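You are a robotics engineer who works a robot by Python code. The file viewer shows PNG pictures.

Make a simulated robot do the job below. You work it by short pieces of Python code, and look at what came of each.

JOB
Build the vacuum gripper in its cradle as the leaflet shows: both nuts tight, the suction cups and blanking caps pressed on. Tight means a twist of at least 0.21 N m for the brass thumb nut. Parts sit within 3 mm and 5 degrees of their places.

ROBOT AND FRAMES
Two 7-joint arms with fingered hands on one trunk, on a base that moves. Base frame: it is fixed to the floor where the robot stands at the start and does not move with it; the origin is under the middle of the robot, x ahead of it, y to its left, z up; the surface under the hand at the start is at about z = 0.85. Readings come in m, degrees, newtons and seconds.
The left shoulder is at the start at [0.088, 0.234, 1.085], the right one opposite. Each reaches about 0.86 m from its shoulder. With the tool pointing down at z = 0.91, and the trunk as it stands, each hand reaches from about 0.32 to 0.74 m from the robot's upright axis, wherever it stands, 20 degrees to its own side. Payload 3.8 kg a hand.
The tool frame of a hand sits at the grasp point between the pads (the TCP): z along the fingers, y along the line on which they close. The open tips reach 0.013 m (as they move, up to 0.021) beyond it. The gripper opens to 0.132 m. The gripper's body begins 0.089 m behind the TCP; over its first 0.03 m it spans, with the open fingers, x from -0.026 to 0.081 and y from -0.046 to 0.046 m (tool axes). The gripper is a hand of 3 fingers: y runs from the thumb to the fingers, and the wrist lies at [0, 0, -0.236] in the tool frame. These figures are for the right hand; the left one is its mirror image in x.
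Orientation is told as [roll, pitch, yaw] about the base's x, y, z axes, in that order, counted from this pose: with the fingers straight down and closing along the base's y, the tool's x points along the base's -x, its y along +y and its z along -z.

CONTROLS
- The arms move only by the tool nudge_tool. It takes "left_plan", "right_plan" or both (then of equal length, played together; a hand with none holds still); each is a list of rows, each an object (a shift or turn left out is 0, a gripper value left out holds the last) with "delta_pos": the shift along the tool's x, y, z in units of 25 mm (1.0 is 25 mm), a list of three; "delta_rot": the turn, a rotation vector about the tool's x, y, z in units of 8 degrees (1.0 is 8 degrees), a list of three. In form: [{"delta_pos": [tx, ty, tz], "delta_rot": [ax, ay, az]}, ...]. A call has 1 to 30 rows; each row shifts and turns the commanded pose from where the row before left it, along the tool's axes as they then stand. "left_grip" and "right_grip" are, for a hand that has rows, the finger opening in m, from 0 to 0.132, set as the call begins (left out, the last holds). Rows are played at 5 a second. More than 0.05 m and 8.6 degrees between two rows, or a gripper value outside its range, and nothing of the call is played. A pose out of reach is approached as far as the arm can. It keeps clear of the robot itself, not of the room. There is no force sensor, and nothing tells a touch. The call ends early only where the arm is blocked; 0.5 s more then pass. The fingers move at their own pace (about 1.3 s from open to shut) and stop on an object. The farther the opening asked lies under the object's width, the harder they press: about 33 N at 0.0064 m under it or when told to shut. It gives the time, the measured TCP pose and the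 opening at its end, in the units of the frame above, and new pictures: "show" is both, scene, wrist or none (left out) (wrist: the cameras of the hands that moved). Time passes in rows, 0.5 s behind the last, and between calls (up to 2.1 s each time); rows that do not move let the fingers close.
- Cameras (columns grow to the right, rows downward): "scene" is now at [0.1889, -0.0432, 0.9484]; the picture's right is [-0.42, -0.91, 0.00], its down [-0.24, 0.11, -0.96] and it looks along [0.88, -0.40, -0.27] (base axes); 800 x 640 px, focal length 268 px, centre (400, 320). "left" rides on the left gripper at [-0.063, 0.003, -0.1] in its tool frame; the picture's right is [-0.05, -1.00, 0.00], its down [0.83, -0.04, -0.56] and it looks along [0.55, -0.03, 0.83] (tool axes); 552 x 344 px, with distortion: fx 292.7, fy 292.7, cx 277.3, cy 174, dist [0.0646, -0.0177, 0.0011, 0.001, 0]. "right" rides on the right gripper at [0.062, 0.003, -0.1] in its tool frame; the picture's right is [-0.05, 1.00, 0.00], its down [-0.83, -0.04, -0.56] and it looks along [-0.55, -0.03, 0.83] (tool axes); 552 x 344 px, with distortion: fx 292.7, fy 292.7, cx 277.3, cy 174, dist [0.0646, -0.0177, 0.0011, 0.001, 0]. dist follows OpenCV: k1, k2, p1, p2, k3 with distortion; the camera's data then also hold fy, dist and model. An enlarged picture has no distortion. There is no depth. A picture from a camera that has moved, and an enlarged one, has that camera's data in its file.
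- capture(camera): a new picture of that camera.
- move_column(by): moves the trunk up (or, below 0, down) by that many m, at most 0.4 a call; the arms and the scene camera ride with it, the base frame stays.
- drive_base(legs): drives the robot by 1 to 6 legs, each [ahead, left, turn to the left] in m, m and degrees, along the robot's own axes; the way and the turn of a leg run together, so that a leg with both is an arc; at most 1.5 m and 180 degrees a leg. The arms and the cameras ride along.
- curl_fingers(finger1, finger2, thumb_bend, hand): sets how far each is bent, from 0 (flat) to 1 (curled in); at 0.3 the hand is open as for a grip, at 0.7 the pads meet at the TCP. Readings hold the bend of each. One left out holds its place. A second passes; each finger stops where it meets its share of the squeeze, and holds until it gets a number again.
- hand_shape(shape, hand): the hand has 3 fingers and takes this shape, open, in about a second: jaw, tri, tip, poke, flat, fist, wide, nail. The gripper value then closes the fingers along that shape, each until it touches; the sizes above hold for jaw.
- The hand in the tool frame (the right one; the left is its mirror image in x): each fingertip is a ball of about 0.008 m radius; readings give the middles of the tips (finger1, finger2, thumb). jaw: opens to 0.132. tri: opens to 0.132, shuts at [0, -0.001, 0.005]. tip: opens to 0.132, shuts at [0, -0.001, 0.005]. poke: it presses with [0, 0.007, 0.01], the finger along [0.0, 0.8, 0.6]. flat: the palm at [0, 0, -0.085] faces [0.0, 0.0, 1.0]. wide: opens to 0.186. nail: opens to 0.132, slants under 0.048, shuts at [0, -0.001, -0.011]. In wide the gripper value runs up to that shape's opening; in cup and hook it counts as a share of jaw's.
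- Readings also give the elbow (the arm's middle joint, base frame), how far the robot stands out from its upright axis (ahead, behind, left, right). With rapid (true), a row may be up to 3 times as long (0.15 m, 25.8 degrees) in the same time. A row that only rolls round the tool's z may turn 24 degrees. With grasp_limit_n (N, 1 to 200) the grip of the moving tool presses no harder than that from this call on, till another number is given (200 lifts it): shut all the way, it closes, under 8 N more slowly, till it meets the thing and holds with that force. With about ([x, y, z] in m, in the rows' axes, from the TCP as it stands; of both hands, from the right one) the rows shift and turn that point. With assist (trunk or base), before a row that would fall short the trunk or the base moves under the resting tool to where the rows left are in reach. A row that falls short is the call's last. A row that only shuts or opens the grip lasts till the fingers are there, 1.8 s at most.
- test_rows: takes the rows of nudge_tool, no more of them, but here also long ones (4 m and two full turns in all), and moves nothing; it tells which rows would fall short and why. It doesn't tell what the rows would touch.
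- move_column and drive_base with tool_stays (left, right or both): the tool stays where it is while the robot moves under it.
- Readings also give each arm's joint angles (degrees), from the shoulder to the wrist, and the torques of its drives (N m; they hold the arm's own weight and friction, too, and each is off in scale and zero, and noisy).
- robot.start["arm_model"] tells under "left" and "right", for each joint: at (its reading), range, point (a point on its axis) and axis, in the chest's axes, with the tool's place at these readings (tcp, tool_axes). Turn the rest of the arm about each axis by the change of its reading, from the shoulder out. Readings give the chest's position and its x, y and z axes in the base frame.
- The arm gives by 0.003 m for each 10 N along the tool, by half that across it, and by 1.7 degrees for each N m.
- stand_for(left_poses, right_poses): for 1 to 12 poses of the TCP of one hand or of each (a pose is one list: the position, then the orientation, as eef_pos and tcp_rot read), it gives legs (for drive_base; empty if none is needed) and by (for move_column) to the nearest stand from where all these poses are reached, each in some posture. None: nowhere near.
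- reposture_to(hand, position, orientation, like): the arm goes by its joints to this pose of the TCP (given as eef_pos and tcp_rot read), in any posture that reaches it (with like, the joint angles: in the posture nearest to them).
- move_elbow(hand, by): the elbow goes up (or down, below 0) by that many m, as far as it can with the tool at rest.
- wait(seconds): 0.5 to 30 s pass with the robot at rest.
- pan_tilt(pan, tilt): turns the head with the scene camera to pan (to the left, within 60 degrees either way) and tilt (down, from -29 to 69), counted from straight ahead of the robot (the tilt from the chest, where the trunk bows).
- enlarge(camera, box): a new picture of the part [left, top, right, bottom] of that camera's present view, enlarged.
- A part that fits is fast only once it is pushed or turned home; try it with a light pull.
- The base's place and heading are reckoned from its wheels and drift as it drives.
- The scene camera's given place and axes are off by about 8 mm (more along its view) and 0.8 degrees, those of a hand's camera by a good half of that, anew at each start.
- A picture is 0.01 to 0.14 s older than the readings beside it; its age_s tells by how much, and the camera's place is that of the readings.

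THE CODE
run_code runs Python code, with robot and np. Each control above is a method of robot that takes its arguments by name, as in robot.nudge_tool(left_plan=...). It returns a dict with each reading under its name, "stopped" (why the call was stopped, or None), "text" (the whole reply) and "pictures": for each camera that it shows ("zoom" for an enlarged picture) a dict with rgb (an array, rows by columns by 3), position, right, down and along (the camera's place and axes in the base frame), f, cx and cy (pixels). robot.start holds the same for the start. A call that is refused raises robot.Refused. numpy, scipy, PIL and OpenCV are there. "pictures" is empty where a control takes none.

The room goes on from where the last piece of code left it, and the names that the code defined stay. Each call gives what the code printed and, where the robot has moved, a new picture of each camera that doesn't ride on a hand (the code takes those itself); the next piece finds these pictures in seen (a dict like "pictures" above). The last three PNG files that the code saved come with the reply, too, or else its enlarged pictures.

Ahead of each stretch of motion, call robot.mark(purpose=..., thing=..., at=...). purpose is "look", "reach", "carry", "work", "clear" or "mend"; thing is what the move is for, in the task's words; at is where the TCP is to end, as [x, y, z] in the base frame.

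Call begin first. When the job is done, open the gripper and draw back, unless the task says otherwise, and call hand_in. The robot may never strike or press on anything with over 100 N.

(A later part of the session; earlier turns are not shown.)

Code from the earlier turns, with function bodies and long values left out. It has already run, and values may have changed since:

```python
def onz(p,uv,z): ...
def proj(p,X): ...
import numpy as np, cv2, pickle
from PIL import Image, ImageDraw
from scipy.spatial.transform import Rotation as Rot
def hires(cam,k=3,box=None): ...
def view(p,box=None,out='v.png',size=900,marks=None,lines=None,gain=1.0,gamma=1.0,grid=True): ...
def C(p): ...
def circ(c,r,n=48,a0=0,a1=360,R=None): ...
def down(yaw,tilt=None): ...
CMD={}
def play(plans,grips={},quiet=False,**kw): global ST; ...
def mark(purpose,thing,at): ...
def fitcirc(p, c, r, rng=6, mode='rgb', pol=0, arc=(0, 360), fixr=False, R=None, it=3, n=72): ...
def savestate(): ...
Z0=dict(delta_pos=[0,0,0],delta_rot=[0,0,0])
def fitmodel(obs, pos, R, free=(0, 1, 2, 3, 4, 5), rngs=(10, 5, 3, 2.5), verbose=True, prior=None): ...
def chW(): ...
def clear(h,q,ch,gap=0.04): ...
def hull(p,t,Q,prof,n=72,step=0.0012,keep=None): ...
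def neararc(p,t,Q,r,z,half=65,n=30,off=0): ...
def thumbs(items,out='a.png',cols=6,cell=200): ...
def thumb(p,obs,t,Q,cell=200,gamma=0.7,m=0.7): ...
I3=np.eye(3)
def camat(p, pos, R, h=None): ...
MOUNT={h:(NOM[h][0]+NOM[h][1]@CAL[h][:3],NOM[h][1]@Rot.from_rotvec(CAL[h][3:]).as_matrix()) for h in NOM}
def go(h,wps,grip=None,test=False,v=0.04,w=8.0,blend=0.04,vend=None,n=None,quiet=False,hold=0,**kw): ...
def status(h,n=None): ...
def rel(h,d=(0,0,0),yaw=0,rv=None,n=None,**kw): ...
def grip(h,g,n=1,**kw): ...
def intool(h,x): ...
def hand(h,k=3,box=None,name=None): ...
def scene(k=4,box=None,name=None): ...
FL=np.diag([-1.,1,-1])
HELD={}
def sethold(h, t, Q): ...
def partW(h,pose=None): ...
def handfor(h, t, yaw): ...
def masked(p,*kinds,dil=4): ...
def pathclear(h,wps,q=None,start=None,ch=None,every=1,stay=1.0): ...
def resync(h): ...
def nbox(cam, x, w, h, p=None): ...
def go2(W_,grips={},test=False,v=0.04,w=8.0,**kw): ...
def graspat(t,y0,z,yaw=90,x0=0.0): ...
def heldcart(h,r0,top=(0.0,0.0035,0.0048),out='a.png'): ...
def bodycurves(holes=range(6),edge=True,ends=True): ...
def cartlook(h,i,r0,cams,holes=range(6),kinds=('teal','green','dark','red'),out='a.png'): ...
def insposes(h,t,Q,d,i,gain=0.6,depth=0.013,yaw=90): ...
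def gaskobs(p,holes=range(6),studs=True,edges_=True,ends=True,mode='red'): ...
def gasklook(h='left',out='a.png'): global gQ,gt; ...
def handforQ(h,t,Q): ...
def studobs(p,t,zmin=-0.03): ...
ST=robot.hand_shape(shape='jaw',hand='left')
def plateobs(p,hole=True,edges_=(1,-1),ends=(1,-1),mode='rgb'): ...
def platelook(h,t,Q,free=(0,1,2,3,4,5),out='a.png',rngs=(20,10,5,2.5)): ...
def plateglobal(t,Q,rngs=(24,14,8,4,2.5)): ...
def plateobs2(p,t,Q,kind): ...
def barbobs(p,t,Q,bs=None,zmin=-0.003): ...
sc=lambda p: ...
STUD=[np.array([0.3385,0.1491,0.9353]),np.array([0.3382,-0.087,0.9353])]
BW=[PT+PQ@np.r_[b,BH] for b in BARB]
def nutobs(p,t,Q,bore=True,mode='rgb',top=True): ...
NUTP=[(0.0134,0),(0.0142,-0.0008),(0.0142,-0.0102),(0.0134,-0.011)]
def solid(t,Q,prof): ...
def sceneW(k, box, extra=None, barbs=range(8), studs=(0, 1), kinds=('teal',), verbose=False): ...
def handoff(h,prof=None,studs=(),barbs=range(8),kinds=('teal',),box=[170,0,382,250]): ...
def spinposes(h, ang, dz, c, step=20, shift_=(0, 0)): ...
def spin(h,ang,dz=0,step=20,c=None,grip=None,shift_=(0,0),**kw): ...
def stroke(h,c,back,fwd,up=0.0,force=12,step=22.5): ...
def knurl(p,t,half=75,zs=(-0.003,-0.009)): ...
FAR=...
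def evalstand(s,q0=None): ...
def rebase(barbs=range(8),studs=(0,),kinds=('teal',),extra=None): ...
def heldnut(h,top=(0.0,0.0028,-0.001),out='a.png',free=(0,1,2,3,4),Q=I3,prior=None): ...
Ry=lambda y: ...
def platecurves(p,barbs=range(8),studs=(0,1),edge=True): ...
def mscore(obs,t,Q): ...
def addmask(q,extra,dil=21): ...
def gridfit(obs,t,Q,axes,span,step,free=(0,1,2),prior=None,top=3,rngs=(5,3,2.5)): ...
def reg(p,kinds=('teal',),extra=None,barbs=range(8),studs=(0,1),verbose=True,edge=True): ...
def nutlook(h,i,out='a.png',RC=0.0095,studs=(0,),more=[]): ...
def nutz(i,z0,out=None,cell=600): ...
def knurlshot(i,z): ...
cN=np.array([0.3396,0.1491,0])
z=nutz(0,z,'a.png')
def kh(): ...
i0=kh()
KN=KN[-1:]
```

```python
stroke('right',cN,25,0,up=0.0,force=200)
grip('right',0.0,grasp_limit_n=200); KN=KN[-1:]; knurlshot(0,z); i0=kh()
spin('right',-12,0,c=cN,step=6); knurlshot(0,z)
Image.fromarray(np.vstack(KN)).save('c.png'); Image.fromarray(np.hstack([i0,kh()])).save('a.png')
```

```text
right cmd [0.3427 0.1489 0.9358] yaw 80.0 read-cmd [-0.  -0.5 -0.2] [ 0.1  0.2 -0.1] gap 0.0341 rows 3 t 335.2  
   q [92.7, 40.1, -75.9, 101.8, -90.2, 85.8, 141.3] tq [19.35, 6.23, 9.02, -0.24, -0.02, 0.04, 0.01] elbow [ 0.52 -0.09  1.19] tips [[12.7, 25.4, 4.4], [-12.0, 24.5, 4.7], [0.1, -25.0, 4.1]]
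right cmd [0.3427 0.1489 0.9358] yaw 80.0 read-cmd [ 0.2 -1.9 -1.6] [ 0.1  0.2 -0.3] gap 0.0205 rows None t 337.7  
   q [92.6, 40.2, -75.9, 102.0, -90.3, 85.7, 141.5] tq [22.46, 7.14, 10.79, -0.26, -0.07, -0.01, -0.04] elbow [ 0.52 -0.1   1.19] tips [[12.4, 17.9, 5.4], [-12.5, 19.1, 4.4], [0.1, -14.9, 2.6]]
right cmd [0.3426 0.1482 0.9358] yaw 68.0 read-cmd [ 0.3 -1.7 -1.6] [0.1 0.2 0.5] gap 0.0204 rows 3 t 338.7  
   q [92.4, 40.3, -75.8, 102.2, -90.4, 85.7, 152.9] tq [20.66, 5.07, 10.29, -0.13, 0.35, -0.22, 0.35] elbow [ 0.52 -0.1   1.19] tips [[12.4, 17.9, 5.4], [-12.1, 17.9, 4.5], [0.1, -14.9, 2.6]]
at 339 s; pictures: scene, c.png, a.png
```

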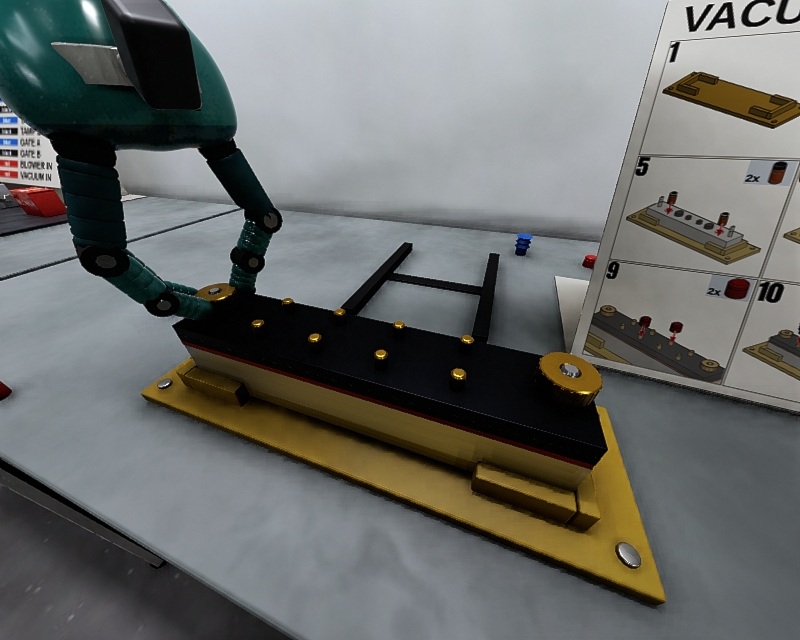

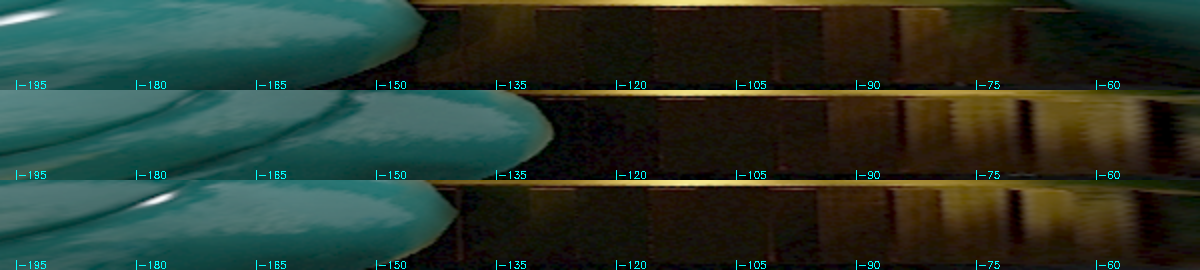

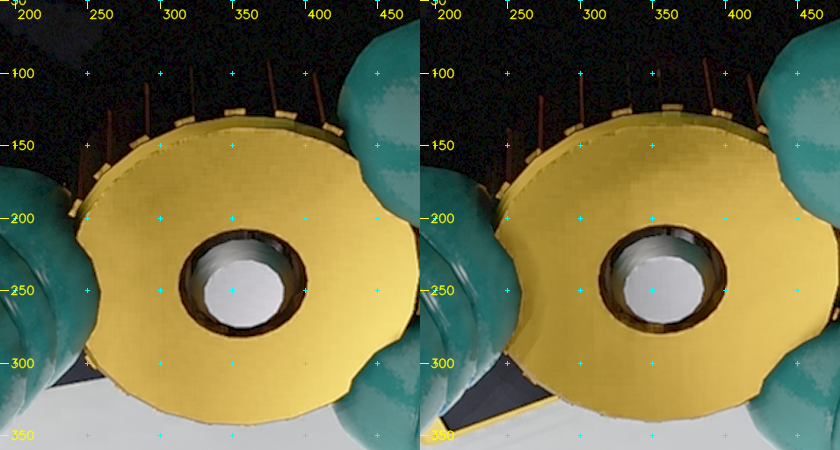

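```python
ZL=z; savestate()
p0=CMD['right'][0]; cB=FAR['capB']; cL=np.array([0.243,0.326,0.8665])
gR=graspat(cB,0.0035,cB[2]+0.03,yaw=140); gL=graspat(cL,0.0035,cL[2]+0.03,yaw=75)
wR=[(p0+[0,0,0.06],down(70),0.04),([0.62,0.03,1.08],down(95),0.08),([0.715,-0.13,1.05],down(125),0.05),(gR+[0.004,0,0.07],down(140),0.04),(gR,down(140))]
wL=[(gL+[-0.02,0,0.07],down(90),0.05),(gL,down(75))]
q=pathclear('right',wR,every=3)
go2({'right':wR,'left':wL},test=True)
go('left',wL+[(gL+[0,0,0.09],down(70)),(BW[1]+[0,0,0.06],down(50)),(BW[1]+[0,0,0.0],down(50))],test=True)
go('right',[(p0+[0,0,0.06],down(100)),(BW[6]+[0,0,0.06],down(200)),(BW[6]+[0,0,0.06],down(230)),(BW[6],down(230))],test=True)
```

```text
[0.343 0.148 0.949] [ 94.  40. -76. 102. -89.  86. 153.] 0.0 [ 0.52 -0.09  1.2 ] [0.065 0.264]
[0.402 0.123 1.014] [ 98.  51. -72. 103. -82.  91. 138.] 0.0001 [ 0.54 -0.14  1.24] [0.078 0.24 ]
[0.504 0.08  1.045] [ 96.  64. -70.  99. -79.  94. 112.] 0.0001 [ 0.56 -0.21  1.25] [0.084 0.219]
[0.603 0.028 1.071] [ 95.  74. -70.  90. -78.  97.  84.] 0.0001 [ 0.57 -0.27  1.26] [0.085 0.17 ]
[ 0.674 -0.061  1.063] [ 90.  86. -70.  88. -78.  95.  51.] 0.0001 [ 0.56 -0.34  1.26] [0.043 0.102]
[ 0.713 -0.153  1.015] [ 82.  98. -74.  89. -76.  86.  20.] 0.0001 [ 0.54 -0.4   1.26] [0.073 0.053]
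[ 0.708 -0.186  0.92 ] [ 71.  99. -79.  94. -77.  71.  10.] 0.0001 [ 0.54 -0.42  1.25] [0.044 0.051]
21 every row is in reach
20 rows: left hand would fall short: row 14, 15, 16, 17, 18, 19, 20 (row 14: the arm would meet the other arm; short by 0.025 m and 2.0 degrees; another posture of the arm reaches the last pose; with assist the robot looks for a place from which the rows are in reach)
25 rows: every row is in reach
at 339 s; pictures: scene
```

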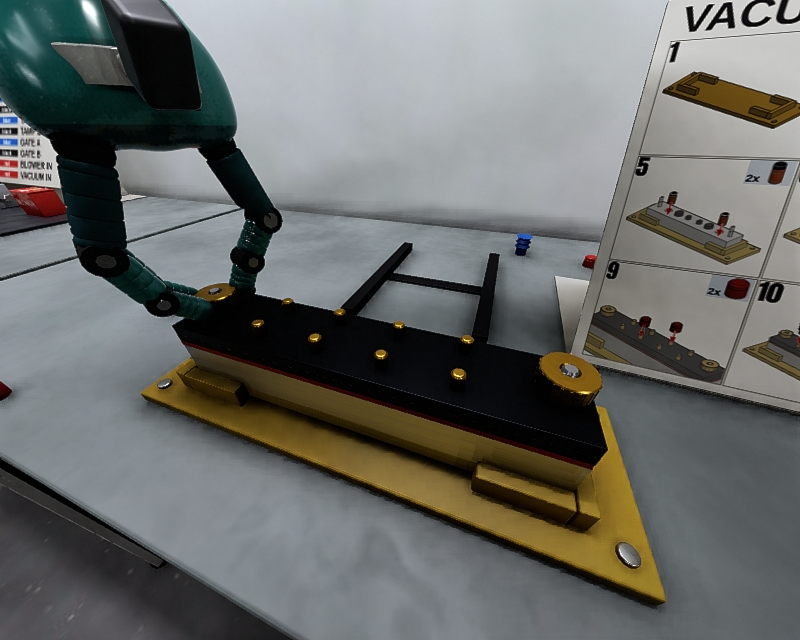

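```python
mark('clear','brass thumb nut',p0+[0,0,0.06])
grip('right',0.034,grasp_limit_n=8)
mark('reach','blanking caps',graspat(cB,0.0035,cB[2],yaw=140))
go2({'right':wR,'left':wL},{'left':0.034})
PR=hand('right',5,nbox('right',cB,110,110),name='H33R'); PL=hand('left',5,nbox('left',cL,110,110),name='H33L')
Image.fromarray(np.hstack([view(p,None,None,650,gamma=0.7,marks=[proj(p,c)]) for p,c in ((PR,cB),(PL,cL))])).save('a.png')
zl=nutz(0,ZL,'b.png'); print(clear('right',ST['right_joint angles'],chW()))
```

```text
right cmd [0.3426 0.1482 0.9358] yaw 68.0 read-cmd [-0.4 -1.4 -1. ] [ 0.2  0.2 -0.1] gap 0.035 rows None t 340.2  
   q [92.5, 40.2, -75.8, 102.1, -90.3, 85.8, 153.3] tq [19.47, 6.2, 8.88, -0.3, -0.03, 0.04, -0.03] elbow [ 0.52 -0.09  1.19] tips [[12.0, 25.3, 4.9], [-12.6, 25.5, 4.5], [0.2, -26.3, 4.6]]
right cmd [ 0.7062 -0.1863  0.8967] yaw 140.0 read-cmd [-0.1 -1.6 -1.2] [ 0.1 -0.1  0. ] gap 0.035 rows 21 t 344.9  
   q [60.5, 98.1, -69.8, 93.7, -79.5, 69.0, 10.4] tq [9.54, 14.85, 7.98, -0.71, -0.1, -0.06, -0.04] elbow [ 0.54 -0.42  1.24] tips [[12.0, 25.3, 4.9], [-12.6, 25.5, 4.5], [0.2, -26.3, 4.6]]
left cmd [0.2464 0.3251 0.8965] yaw 75.0 read-cmd [ 0.3 -1.1 -0.5] [-0.2  0.1  0.2] gap 0.0336 rows 21 t 344.9  
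   q [88.7, 50.6, -80.6, 91.4, -89.7, 79.5, -6.0] tq [15.71, 5.42, 8.14, -0.45, -0.1, 0.2, 0.19] elbow [-0.04  0.34  1.19] tips [[-12.2, 24.8, 5.5], [12.1, 25.0, 4.9], [-0.3, -26.2, 3.6]]
nut top over stud tip mm -1.57 gap over plate mm -0.27
(0.026070755842008464, 0.05350487762883341)
at 345 s; pictures: scene, a.png, b.png
```

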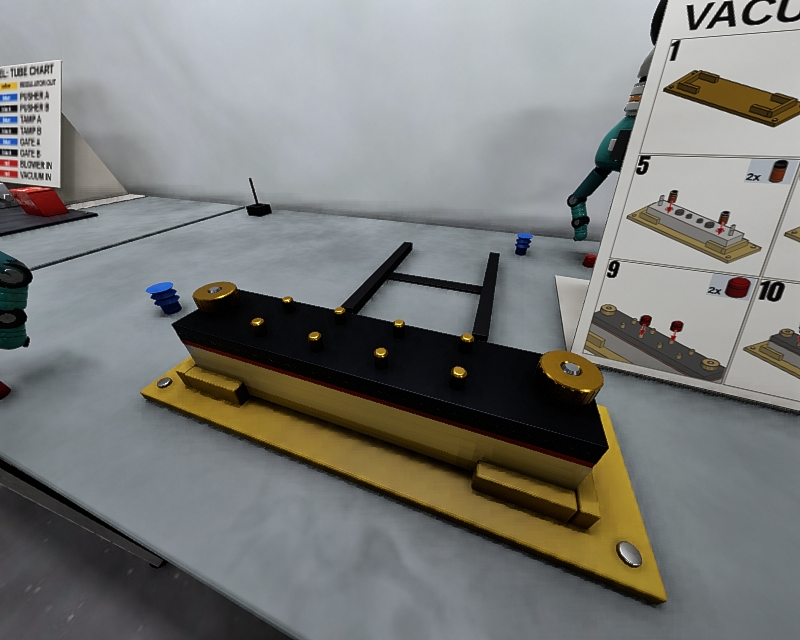

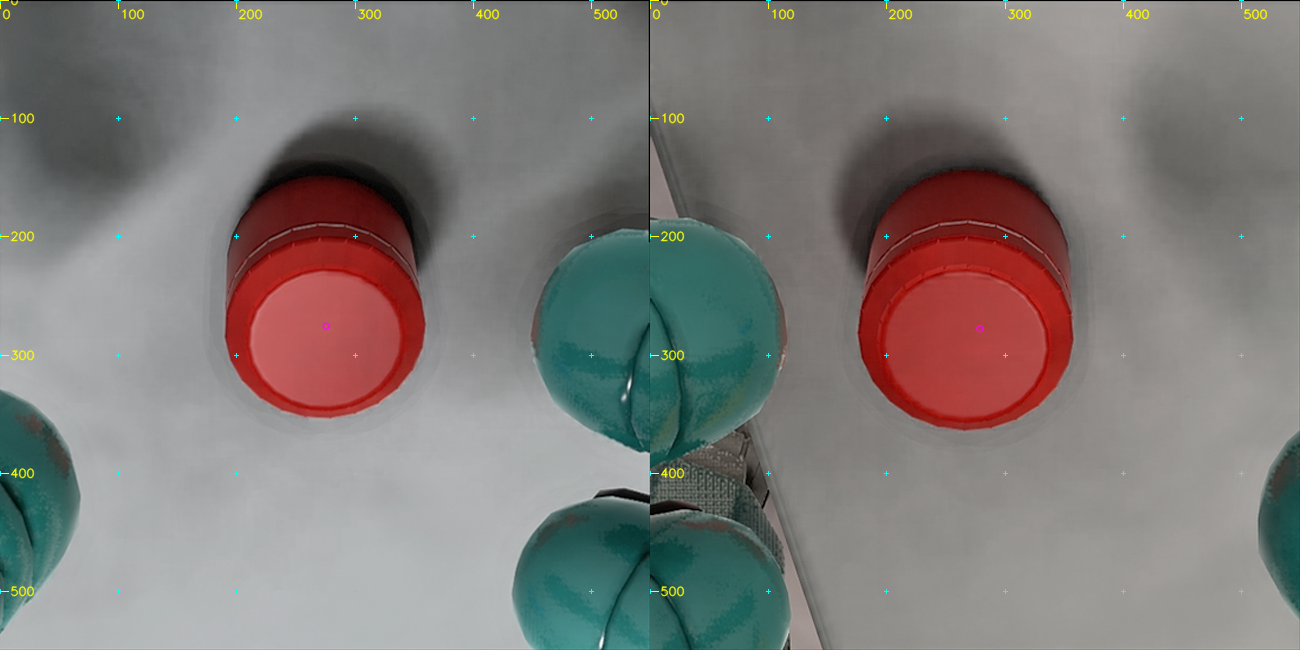

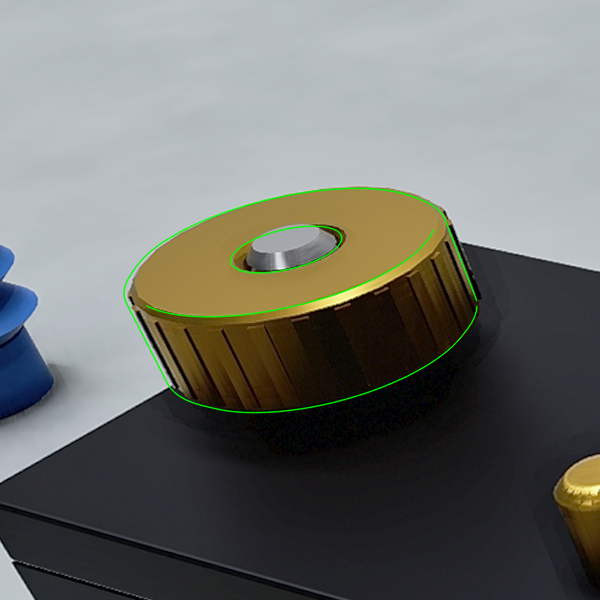

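```python
print(MOUNT)
PRm=masked(PR,'teal'); PLm=masked(PL,'teal')
for p,c in ((PRm,cB),(PLm,cL)):
    uv=np.array([274,290.]) if p is PRm else np.array([266,292.])
    c=onz(p,uv,0.8665) if np.ndim(onz(p,uv,0.8665))==1 else onz(p,uv,0.8665)[0]
    print(fitcirc(p,c,0.0065,rng=6),p['f'])
s31=C('S31'); view(s31,[420,180,520,280],'a.png',700,gamma=0.7)
for R_,H_ in ((0.008,0.016),(0.0085,0.016),(0.009,0.016)):
    prof=[(R_-0.002,0),(R_,-0.002),(R_,-H_)]
    for p,c in ((PRm,cB),(PLm,cL)):
        obs=[(p,k,'red') for k in hull(p,c,I3,prof,step=0.0006)]
        t,_=fitmodel(obs,c,I3,free=(0,1,2),rngs=(25,12,6,3,2.5))
```

```text
{'left': (array([-0.0635,  0.0042, -0.1004]), array([[-0.0551,  0.8296,  0.5557],
       [-0.9985, -0.0461, -0.0302],
       [ 0.0005, -0.5565,  0.8309]])), 'right': (array([ 0.0693,  0.0002, -0.1106]), array([[-0.0439, -0.8328, -0.5518],
       [ 0.999 , -0.0327, -0.0302],
       [ 0.0071, -0.5526,  0.8334]]))}
(array([ 0.7029, -0.1879,  0.8665]), np.float64(0.006786451648940723), (0.15, 1.0)) 1463.5
(array([0.2415, 0.3246, 0.8665]), np.float64(0.006728401572356405), (0.16, 1.0)) 1463.5
pose [ 0.7095 -0.193   0.8835] rot [0. 0. 0.] res [0.0] inl 0.75
pose [0.2435 0.332  0.882 ] rot [0. 0. 0.] res [0.1] inl 0.77
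pose [ 0.7064 -0.1907  0.8756] rot [0. 0. 0.] res [0.0] inl 0.97
pose [0.2425 0.3284 0.8747] rot [0. 0. 0.] res [-0.0] inl 1.0
pose [ 0.7038 -0.1886  0.8687] rot [0. 0. 0.] res [-0.0] inl 0.97
pose [0.2417 0.3255 0.8682] rot [0. 0. 0.] res [-0.0] inl 0.98
at 345 s; pictures: a.png
```

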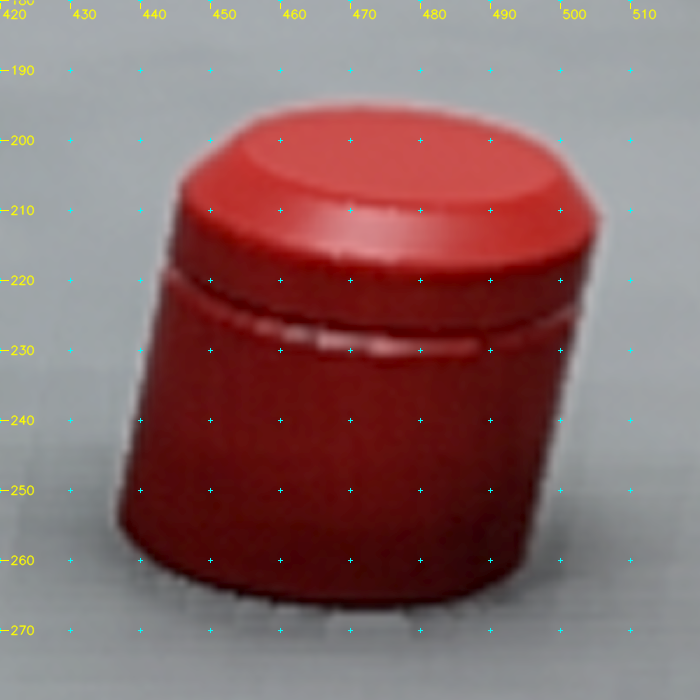

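```python
def capprof(H=0.0175,R=0.009,r=0.0068,c=0.0022): return [(r,0),(R,-c),(R,-H)]
for H_ in (0.016,0.017,0.018):
    prof=capprof(H_); print('H',H_)
    for p,c in ((PRm,np.array([0.7035,-0.1883,0.868])),(PLm,np.array([0.2417,0.3253,0.868]))):
        obs=[(p,k,'red') for k in hull(p,c,I3,prof,step=0.0006)]+[(p,circ([0,0,0],0.0068,40))]
        t,_=fitmodel(obs,c,I3,free=(0,1,2),rngs=(6,3,2.5))
    c=np.array([0.7035,-0.1883,0.868]); obs=[(s31,k,'red') for k in hull(s31,c,I3,prof,step=0.0006)]
    t,_=fitmodel(obs,c,I3,free=(0,1,2),rngs=(12,6,3,2.5))
```

```text
H 0.016
pose [ 0.7037 -0.1886  0.8688] rot [0. 0. 0.] res [-0.1, -1.1] inl 0.8
pose [0.2417 0.3255 0.8683] rot [0. 0. 0.] res [-0.1, -1.4] inl 0.75
pose [ 0.6985 -0.1887  0.8688] rot [0. 0. 0.] res [-0.1] inl 0.91
H 0.017
pose [ 0.7033 -0.1883  0.8679] rot [0. 0. 0.] res [-0.1, -0.4] inl 0.87
pose [0.2415 0.325  0.8675] rot [0. 0. 0.] res [-0.1, -1.0] inl 0.85
pose [ 0.7129 -0.1957  0.8642] rot [0. 0. 0.] res [-0.0] inl 1.0
H 0.018
pose [ 0.7034 -0.1884  0.8681] rot [0. 0. 0.] res [-0.1, -0.6] inl 0.71
pose [0.2415 0.325  0.8675] rot [0. 0. 0.] res [-0.0, -1.0] inl 0.69
pose [ 0.7275 -0.2029  0.8596] rot [0. 0. 0.] res [-0.2] inl 0.84
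at 345 s; pictures: none, as the robot has not moved
```

```python
code='''
CAPH=0.0168; CAPP=[(0.0068,0),(0.009,-0.0022),(0.009,-CAPH)]
def capobs(p,t,Q,top=True,zmin=-1):
    o=[(p,k,'red') for k in hull(p,t,Q,CAPP,step=0.0006,keep=(lambda A:A[:,2]>zmin) if zmin>-1 else None)]
    if top: o+=[(p,circ([0,0,0],0.0068,40)),(p,neararc(p,t,Q,0.009,-0.0022,half=60))]
    return o
def heldcap(h,top=(0.0,0.0033,0.0005),free=(0,1,2,3,4),Q=I3):
    z=hires(h,5,[222,112,332,222]); pt=masked(camat(z,np.zeros(3),FL),'teal',dil=3); pt['own']=True
    t=np.array(top); t,Q=gridfit(capobs(pt,t,Q),t,Q,(pt['right'],pt['down']),0.003,0.0004,prior=[.001]*6)
    obs=capobs(pt,t,Q); t,Q=fitmodel(obs,t,Q,free=free,rngs=(4,2.5),prior=[.01,.01,.001,.03,.03,.03]); print('lean',np.degrees(Q[:2,2]).round(2))
    sethold(h,t,Q); return thumb(pt,obs,t,Q,500,gamma=0.6,m=1.0)
'''
open('lib43.py','w').write(code); exec(code)
W_={}
for h,p,c in (('right',PRm,np.array([0.7033,-0.1883,0.8677])),('left',PLm,np.array([0.2415,0.325,0.8675]))):
    t,_=fitmodel(capobs(p,c,I3),c,I3,free=(0,1,2),rngs=(6,3,2.5)); x=intool(h,t); print(h,x*1e3)
    e=x-[0,0.0033,-0.0003]; e[:2]*=0.8
    W_[h]=[(CMD[h][0]+CMD[h][1]@e,None)]
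go2(W_,v=0.012)
play({'right':[Z0],'left':[Z0]},{'right':0.0,'left':0.0},quiet=True,grasp_limit_n=8); status('right'); status('left')
thumbs([heldcap(h) for h in ('right','left')],'a.png',cell=500); print(clear('right',ST['right_joint angles'],chW()))
```

```text
pose [ 0.7034 -0.1884  0.8682] rot [0. 0. 0.] res [-0.1, -0.6, 1.4] inl 0.78
right [-0.8162  3.3867 28.525 ]
pose [0.2416 0.3251 0.8677] rot [0. 0. 0.] res [-0.0, -1.1, 0.3] inl 0.85
left [ 1.2501  4.6405 28.7877]
right cmd [ 0.7057 -0.186   0.8679] yaw 140.0 read-cmd [ 0.1 -0.4 -0.7] [ 0.1 -0.1 -0.1] gap 0.035 rows 6 t 346.6  
   q [61.3, 95.8, -74.7, 92.4, -80.4, 65.1, 10.6] tq [10.29, 13.59, 8.21, -1.01, 0.01, 0.01, -0.08] elbow [ 0.54 -0.41  1.22] tips [[12.0, 25.3, 4.9], [-12.6, 25.5, 4.5], [0.2, -26.3, 4.6]]
left cmd [0.2451 0.3244 0.8674] yaw 75.0 read-cmd [ 0.9 -0.8 -1.5] [-0.2  0.1  0.2] gap 0.0336 rows 6 t 346.6  
   q [86.0, 49.2, -81.8, 90.4, -92.0, 77.0, -6.1] tq [16.47, 5.14, 7.65, -0.65, -0.08, 0.22, 0.08] elbow [-0.04  0.34  1.17] tips [[-12.2, 24.8, 5.5], [12.1, 25.0, 4.9], [-0.3, -26.2, 3.6]]
right cmd [ 0.7057 -0.186   0.8679] yaw 140.0 read-cmd [ 0.1 -0.4 -0.6] [ 0.1 -0.1 -0.1] gap 0.0104 rows None t 348.1  
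   q [61.3, 95.9, -74.6, 92.5, -80.4, 65.1, 10.6] tq [10.01, 12.92, 8.03, -0.94, -0.11, -0.01, -0.02] elbow [ 0.54 -0.41  1.22] tips [[11.5, 13.5, 4.9], [-12.3, 11.9, 4.6], [0.4, -12.7, 4.1]]
left cmd [0.2451 0.3244 0.8674] yaw 75.0 read-cmd [ 1.1 -0.6 -1.3] [-0.2  0.1  0.2] gap 0.0092 rows None t 348.1  
   q [86.0, 49.2, -81.8, 90.4, -92.0, 77.0, -6.1] tq [15.35, 4.71, 7.48, -0.58, -0.21, 0.11, 0.14] elbow [-0.04  0.34  1.17] tips [[-11.9, 11.1, 5.4], [12.1, 11.3, 5.5], [-0.3, -14.7, 4.4]]
pose [0.0004 0.0036 0.0001] rot [-2.12 -0.08  0.  ] res [0.0, 0.6, -0.5] inl 0.72
lean [-0.08  2.12]
pose [-0.0009  0.0005  0.0006] rot [-0.52  0.23  0.  ] res [0.1, 0.7, -0.0] inl 0.76
lean [0.23 0.52]
(0.012245451662224342, 0.05367077546313073)
at 348 s; pictures: scene, a.png
```

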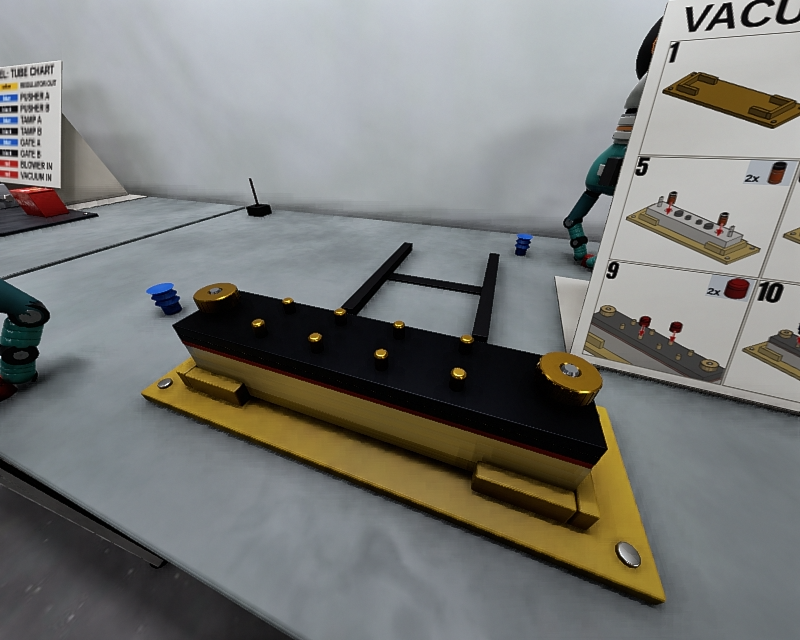

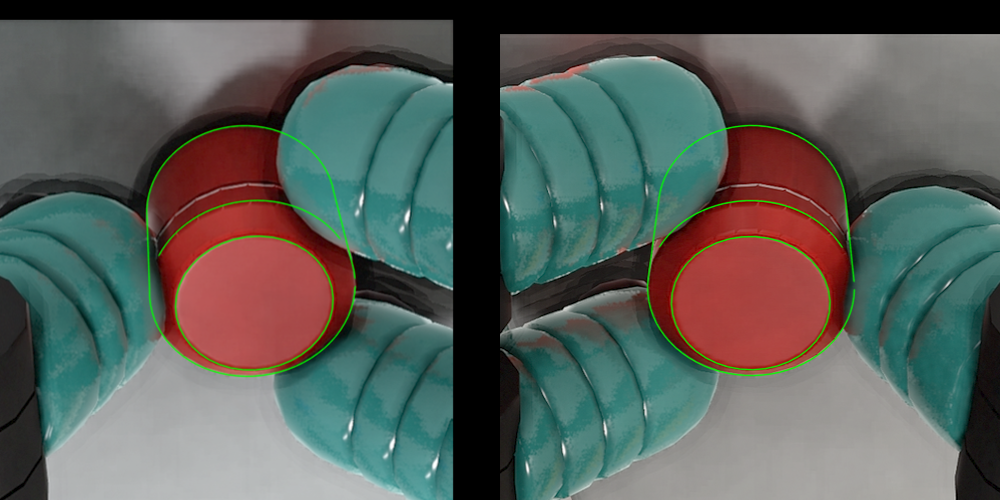

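```python
code='''
ZN=[-0.0016,-0.0013]
ON={}
def fixed(skip=None):
    e=[solid(STUD[j]+[0,0,ZN[j]],I3,NUTP+[(0.0095,-0.016)]) for j in (0,1)]
    return e+[solid(t,I3,pf) for k,(t,pf) in ON.items() if k!=skip]
def freeb(*skip): return [i for i in range(8) if i not in ON and i not in skip]
def partlook(h,i,obsf,prof,H,out='a.png',other=None,kinds=('teal',),span=0.003):
    t,Q=partW(h); ex=[solid(t,Q,prof)]+fixed(); bs=freeb(i)
    ph=hand(h,4,[150,0,402,344]); b=masked(sceneW(6,nbox('scene',t-[0,0,H/2+0.005],133,106),extra=ex,studs=(),barbs=bs),'teal')
    a=reg(ph,extra=ex,studs=(),barbs=bs,verbose=False); d=a['position']-ph['position']; print('hand off aim',(d*1e3).round(2))
    ta,_=fitmodel(obsf(a,t+d,Q),t+d,Q,free=(0,1,2),rngs=(6,3,2.5),verbose=False,prior=[.0005]*6)
    tb,_=gridfit(obsf(b,t+d,Q),t+d,Q,(b['right'],b['down']),span,0.0003,prior=[.0003]*6)
    obs=obsf(a,ta,Q)+obsf(b,tb,Q); PS=[a,b]
    if other:
        po=hand(other,6,nbox(other,t-[0,0,0.02],140,100)); c=reg(po,extra=ex,studs=(),barbs=bs,verbose=False); PS.append(c)
        tc,_=gridfit(obsf(c,ta,Q),ta,Q,(c['right'],c['down']),0.002,0.0003,prior=[.0003]*6); obs+=obsf(c,tc,Q); print('other',((tc-BW[i])*1e3).round(2))
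    t,Q=fitmodel(obs,(ta+tb)/2,Q,free=(0,1,2,3,4),rngs=(8,4,2.5),prior=[.002,.002,.002,.02,.02,.02],verbose=False)
    f=lambda x:((x-BW[i])*1e3).round(2)
    print('top-barb: hand',f(ta),'scene',f(tb),'both',f(t),'BOTTOM',f(t+Q@[0,0,-H]),'lean',np.degrees(Q[:2,2]).round(2))
    ims=[]
    for p in PS:
        H_,W=p['rgb'].shape[:2]; m=min(H_,W,620); c=proj(p,t-[0,0,H*0.7]); c=np.clip(c,m/2,[W-m/2,H_-m/2])
        ims.append(view(p,[*(c-m/2),*(c+m/2)],None,600,gamma=0.6,grid=False,lines=[proj(p,c[0]) for c in platecurves(p,freeb(),())]+[(proj(p,t+k[1]@Q.T),(255,0,255)) for k in obs if k[0] is p]))
    thumbs(ims,out,cell=600); return t,Q,d
'''
open('lib44.py','w').write(code); exec(code)
pos,R=handfor('left',BW[1]+[0,0,CAPH+0.004],50); pL=CMD['left'][0]; pR=CMD['right'][0]
wL=[(pL+[0,0,0.125],down(70),0.06),(pos+[0,0,0.05],R,0.035),(pos,R)]
wR=[(pR+[0.008,0,0.11],down(140),0.05),([0.715,-0.11,1.06],down(145),0.05),([0.64,0.01,1.07],down(165),0.06),([0.56,0.0,1.04],down(178))]
q=pathclear('right',wR,every=3); go2({'right':wR,'left':wL},test=True)
```

```text
[ 0.707 -0.186  0.881] [ 62.  97. -74.  93. -80.  67.  10.] 0.0 [ 0.54 -0.41  1.23] [0.02  0.052]
[ 0.713 -0.175  0.981] [ 71. 100. -69.  91. -77.  82.   9.] 0.0001 [ 0.54 -0.41  1.25] [0.073 0.045]
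[ 0.704 -0.096  1.057] [ 85.  89. -66.  84. -79.  96.   9.] 0.0001 [ 0.56 -0.35  1.26] [0.062 0.05 ]
[ 0.64  -0.005  1.065] [ 91.  78. -67.  87. -79.  98.   7.] 0.0 [ 0.57 -0.29  1.25] [0.067 0.105]
[0.567 0.001 1.043] [ 90.  79. -67. 103. -78.  94.   9.] 0.0001 [ 0.57 -0.3   1.25] [0.066 0.175]
14 every row is in reach
at 348 s; pictures: scene
```

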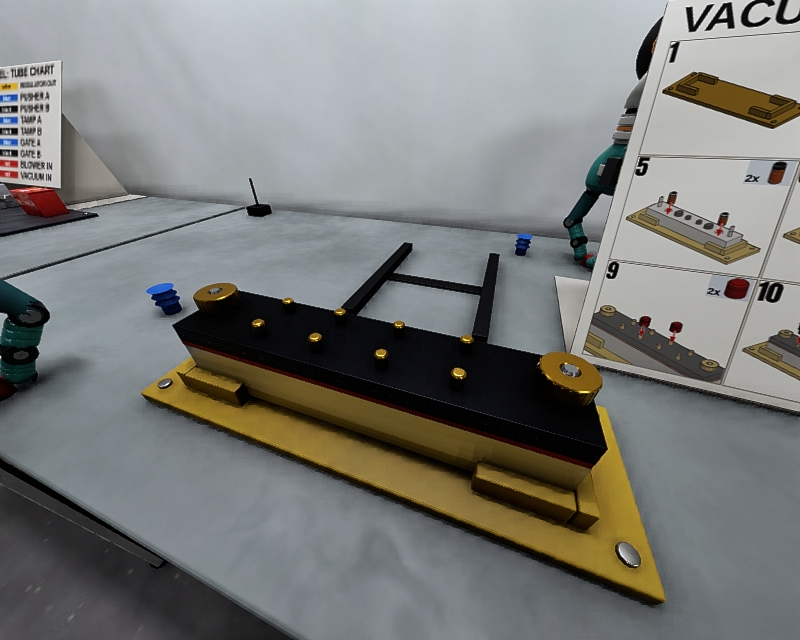

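```python
mark('carry','blanking cap',pos-[0,0,0.015])
go2({'right':wR,'left':wL},v=0.033)
thumbs([heldcap(h,top=FL@HELD[h][0]) for h in ('right','left')],'b.png',cell=400)
t,Q,d=partlook('left',1,capobs,CAPP,CAPH)
```

```text
right cmd [0.56 0.   1.04] yaw 178.0 read-cmd [ 0.1  1.  -0.7] [-0.2  0.3  0. ] gap 0.0106 rows 16 t 351.8  
   q [86.1, 78.4, -61.8, 104.7, -79.5, 95.9, 9.5] tq [16.08, 6.4, 8.64, -0.99, 0.04, 0.08, -0.1] elbow [ 0.57 -0.29  1.24] tips [[11.5, 13.5, 4.9], [-12.3, 11.9, 4.6], [0.0, -12.6, 2.4]]
left cmd [0.3242 0.0533 0.9493] yaw 50.0 read-cmd [ 3.3 -2.1  0. ] [0.1 0.3 0.1] gap 0.0086 rows 16 t 351.8  
   q [102.8, 21.7, -78.8, 100.6, -86.9, 84.4, 9.3] tq [13.96, 5.11, 7.9, -0.6, -0.21, 0.07, 0.11] elbow [0.11 0.25 1.22] tips [[-11.9, 11.1, 5.4], [12.1, 11.3, 5.5], [0.0, -14.1, 4.3]]
pose [ 0.0007  0.0038 -0.0002] rot [-2.5  -0.25  0.  ] res [0.0, 1.9, -0.1] inl 0.73
lean [-0.25  2.5 ]
pose [-0.001   0.0012  0.0011] rot [0.23 0.02 0.  ] res [0.2, 0.6, -0.4] inl 0.65
lean [ 0.02 -0.23]
hand off aim [ 1.99 -0.93 -0.56]
top-barb: hand [ 1.45 -0.48 20.76] scene [ 2.34  0.53 20.07] both [ 1.47 -0.16 20.76] BOTTOM [ 1.27 -0.28  3.96] lean [0.7  0.41]
at 352 s; pictures: scene, b.png, a.png
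```

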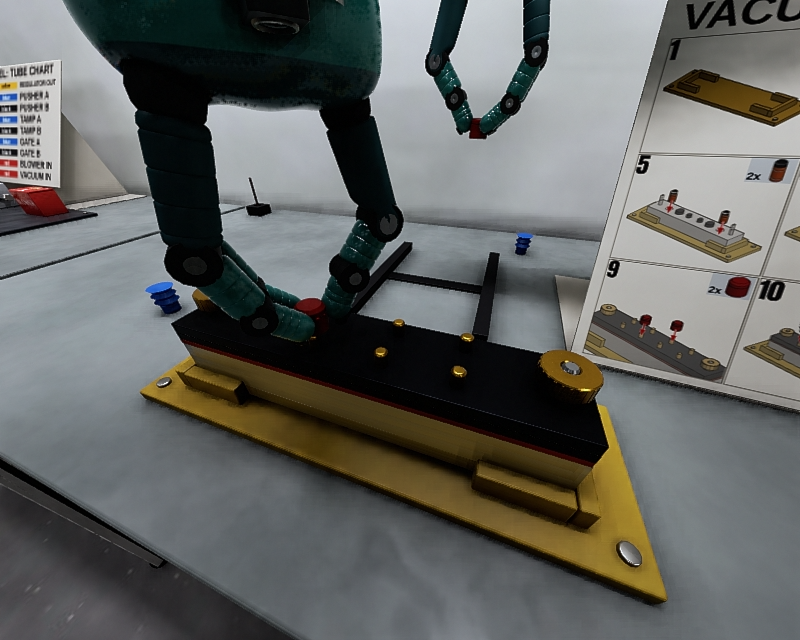

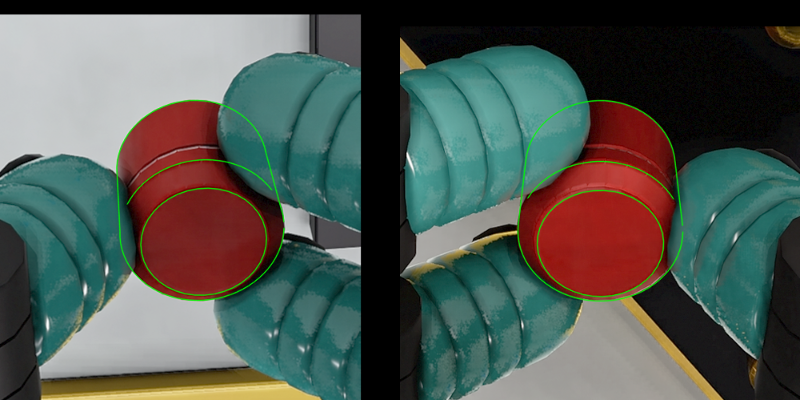

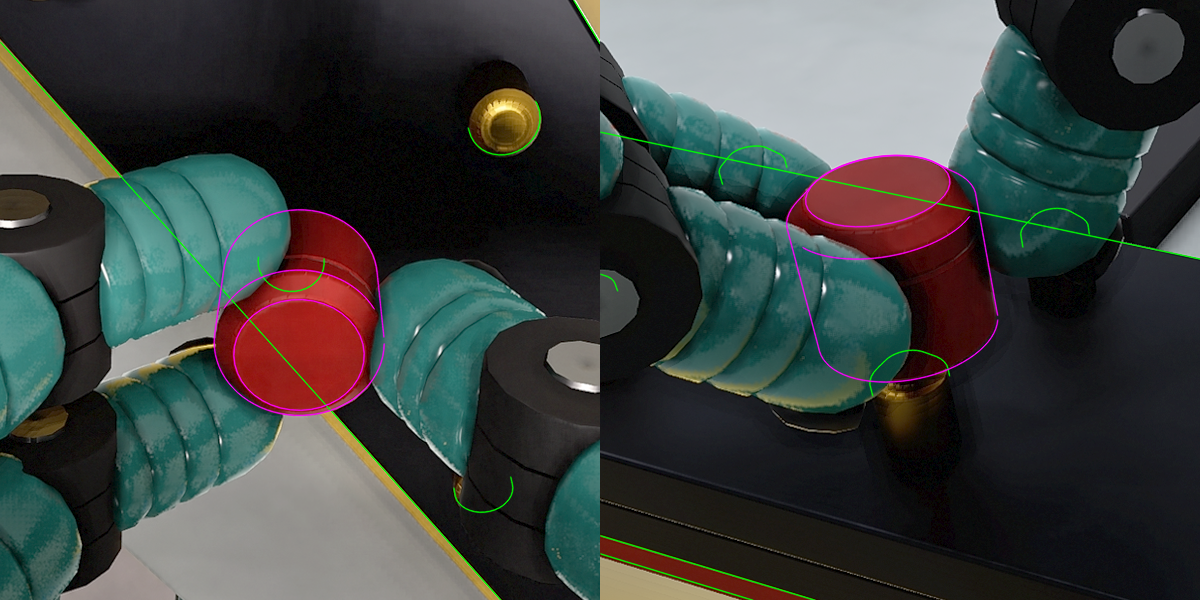

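```python
rel('left',(-0.85,0.2,-2.8),n=2)
t,Q,d=partlook('left',1,capobs,CAPP,CAPH)
```

```text
left cmd [0.3234 0.0535 0.9465] yaw 50.0 read-cmd [ 2.9 -0.7 -0.3] [0.  0.2 0.1] gap 0.0091 rows 2 t 352.4  
   q [102.6, 21.7, -79.0, 100.6, -87.1, 84.3, 9.3] tq [14.02, 3.92, 7.32, -0.84, -0.21, 0.1, 0.21] elbow [0.11 0.26 1.21] tips [[-11.9, 11.1, 5.4], [12.1, 11.3, 5.5], [-0.3, -12.9, 4.1]]
hand off aim [ 2.64 -0.68 -0.21]
top-barb: hand [ 1.06  0.68 18.94] scene [ 0.87  0.82 18.14] both [ 0.69  0.72 18.24] BOTTOM [0.89 0.04 1.45] lean [-0.67  2.33]
at 352 s; pictures: scene, a.png
```

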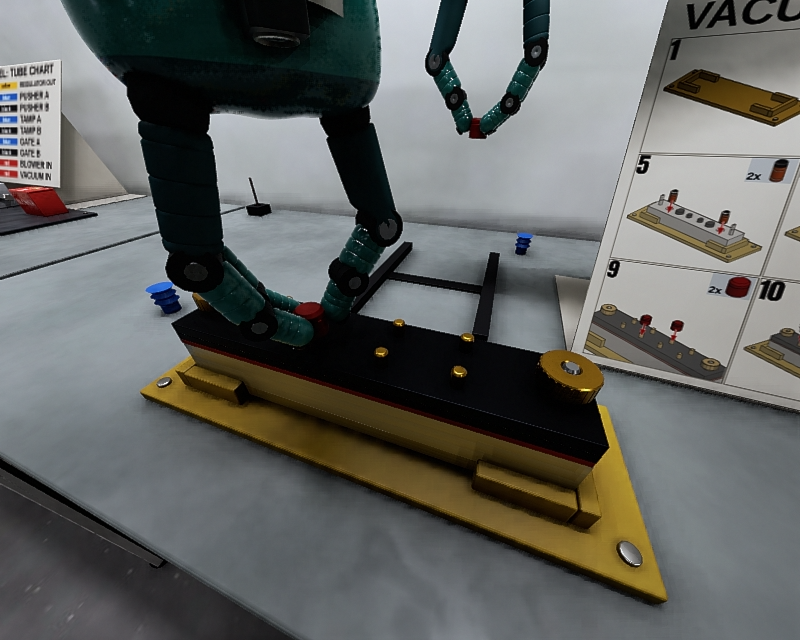

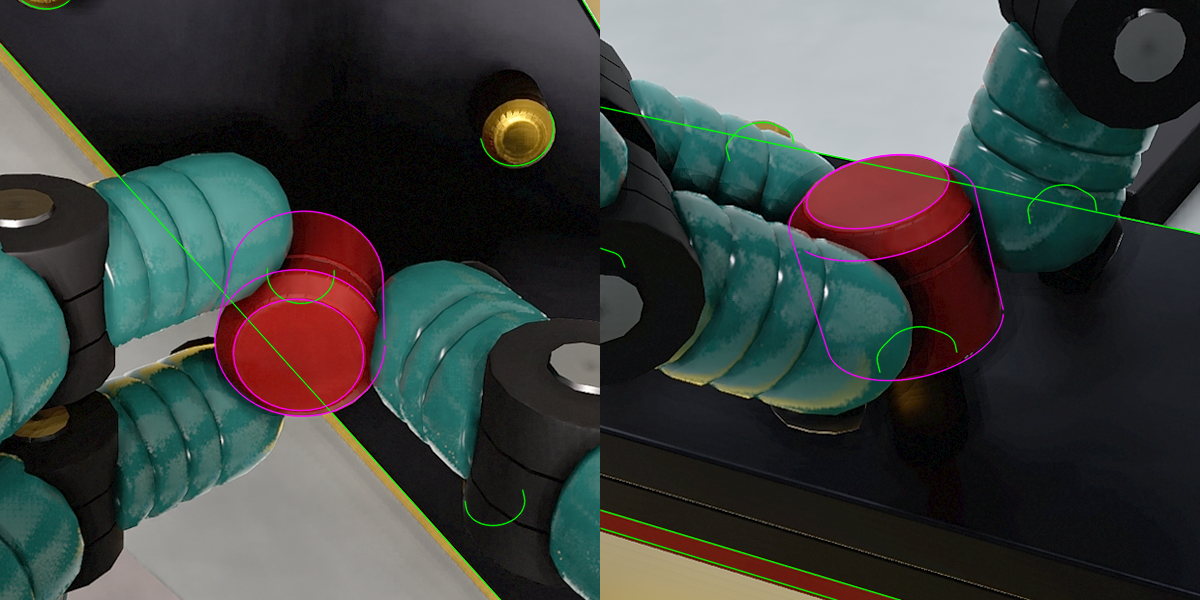

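```python
p,R=CMD['left']; R2=Rot.from_rotvec(np.radians([1.6,0.5,0])).as_matrix()@R
go('left',[(p+np.array([-0.55,-0.4,-1.0])*1e-3,R2,0),(p+np.array([-0.55,-0.4,-5.6])*1e-3,R2)],n=5)
heldcap('left',top=FL@HELD['left'][0])
t,Q,d=partlook('left',1,capobs,CAPP,CAPH)
```

```text
left cmd [0.3228 0.0531 0.9409] yaw 50.0 read-cmd [ 1.4 -0.8 -0.1] [-0.1  0.1  0. ] gap 0.007 rows 5 t 353.8  
   q [102.9, 20.8, -80.0, 100.6, -87.9, 84.7, 10.2] tq [13.7, 4.2, 7.57, -0.34, 0.24, 0.11, 0.17] elbow [0.11 0.25 1.21] tips [[-12.4, 7.8, 3.7], [12.1, 7.7, 4.0], [-0.2, -9.1, 2.4]]
pose [-0.0006  0.0029  0.0031] rot [-4.26  1.05  0.  ] res [0.0, -0.1, 1.9] inl 0.65
lean [1.04 4.25]
hand off aim [ 1.61 -0.4   0.14]
top-barb: hand [-1.43  1.11 14.93] scene [-2.08  1.29 14.13] both [-1.99  1.45 14.12] BOTTOM [-1.06  0.08 -2.6 ] lean [-3.16  4.68]
at 354 s; pictures: scene, a.png
```

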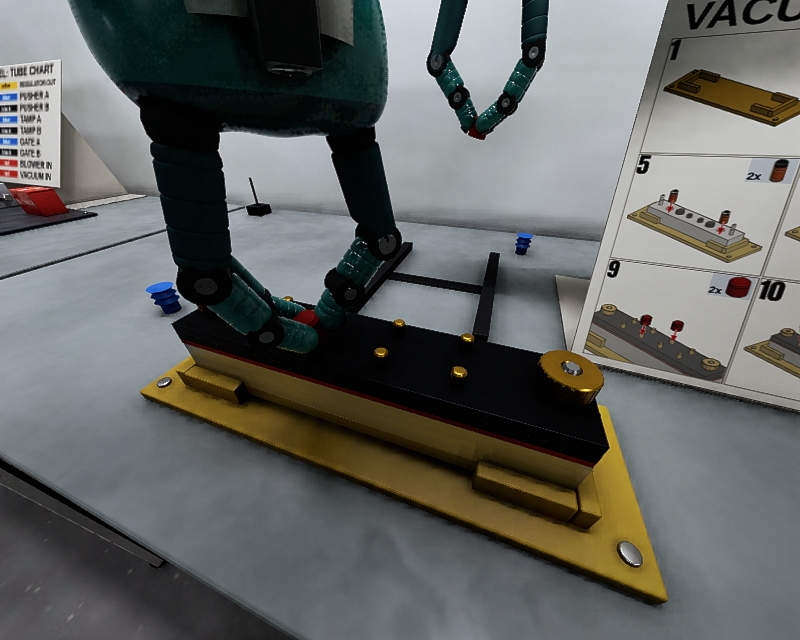

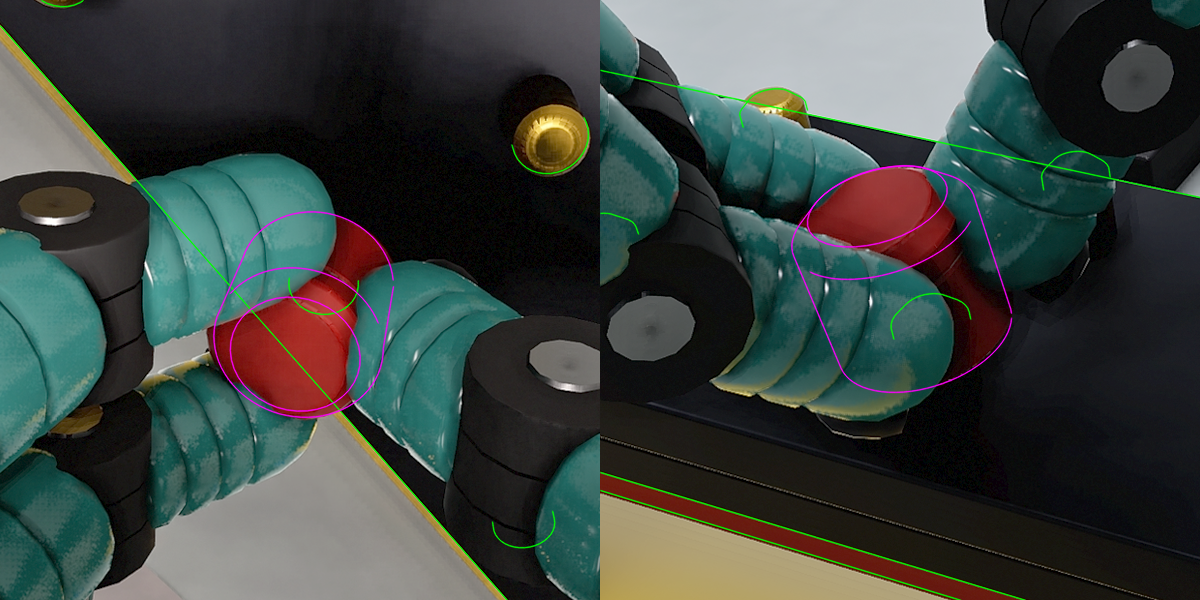

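```python
status('right')
im=heldcap('right',top=FL@HELD['right'][0])
ps=scene(6,nbox('scene',partW('right')[0],70,56)); i2=view(ps,None,None,500,gamma=0.7)
ps2=scene(6,nbox('scene',BW[1]+[0,0,0.005],90,72)); i3=view(ps2,None,None,700,gamma=0.45)
pr=hand('right',6,nbox('right',BW[1]+[0,0,0.005],92,70)); i4=view(pr,None,None,700,gamma=0.55)
thumbs([im,i2],'a.png',cell=500); Image.fromarray(i3).save('b.png'); Image.fromarray(i4).save('c.png')
```

```text
right cmd [0.56 0.   1.04] yaw 178.0 read-cmd [ 0.1  1.3 -0.6] [-0.2  0.3  0.1] gap 0.007 rows None t 353.8  
   q [86.1, 78.3, -61.8, 104.7, -79.5, 95.9, 9.5] tq [15.32, 6.89, 8.65, -1.0, 0.0, 0.01, -0.02] elbow [ 0.57 -0.29  1.24] tips [[12.0, 9.8, 4.5], [-12.3, 9.4, 3.5], [-0.7, -8.1, 1.9]]
pose [ 0.0012  0.0024 -0.0006] rot [ 0.08 -0.47  0.  ] res [0.0, 0.1, -0.4] inl 0.62
lean [-0.47 -0.08]
at 354 s; pictures: a.png, b.png, c.png
```

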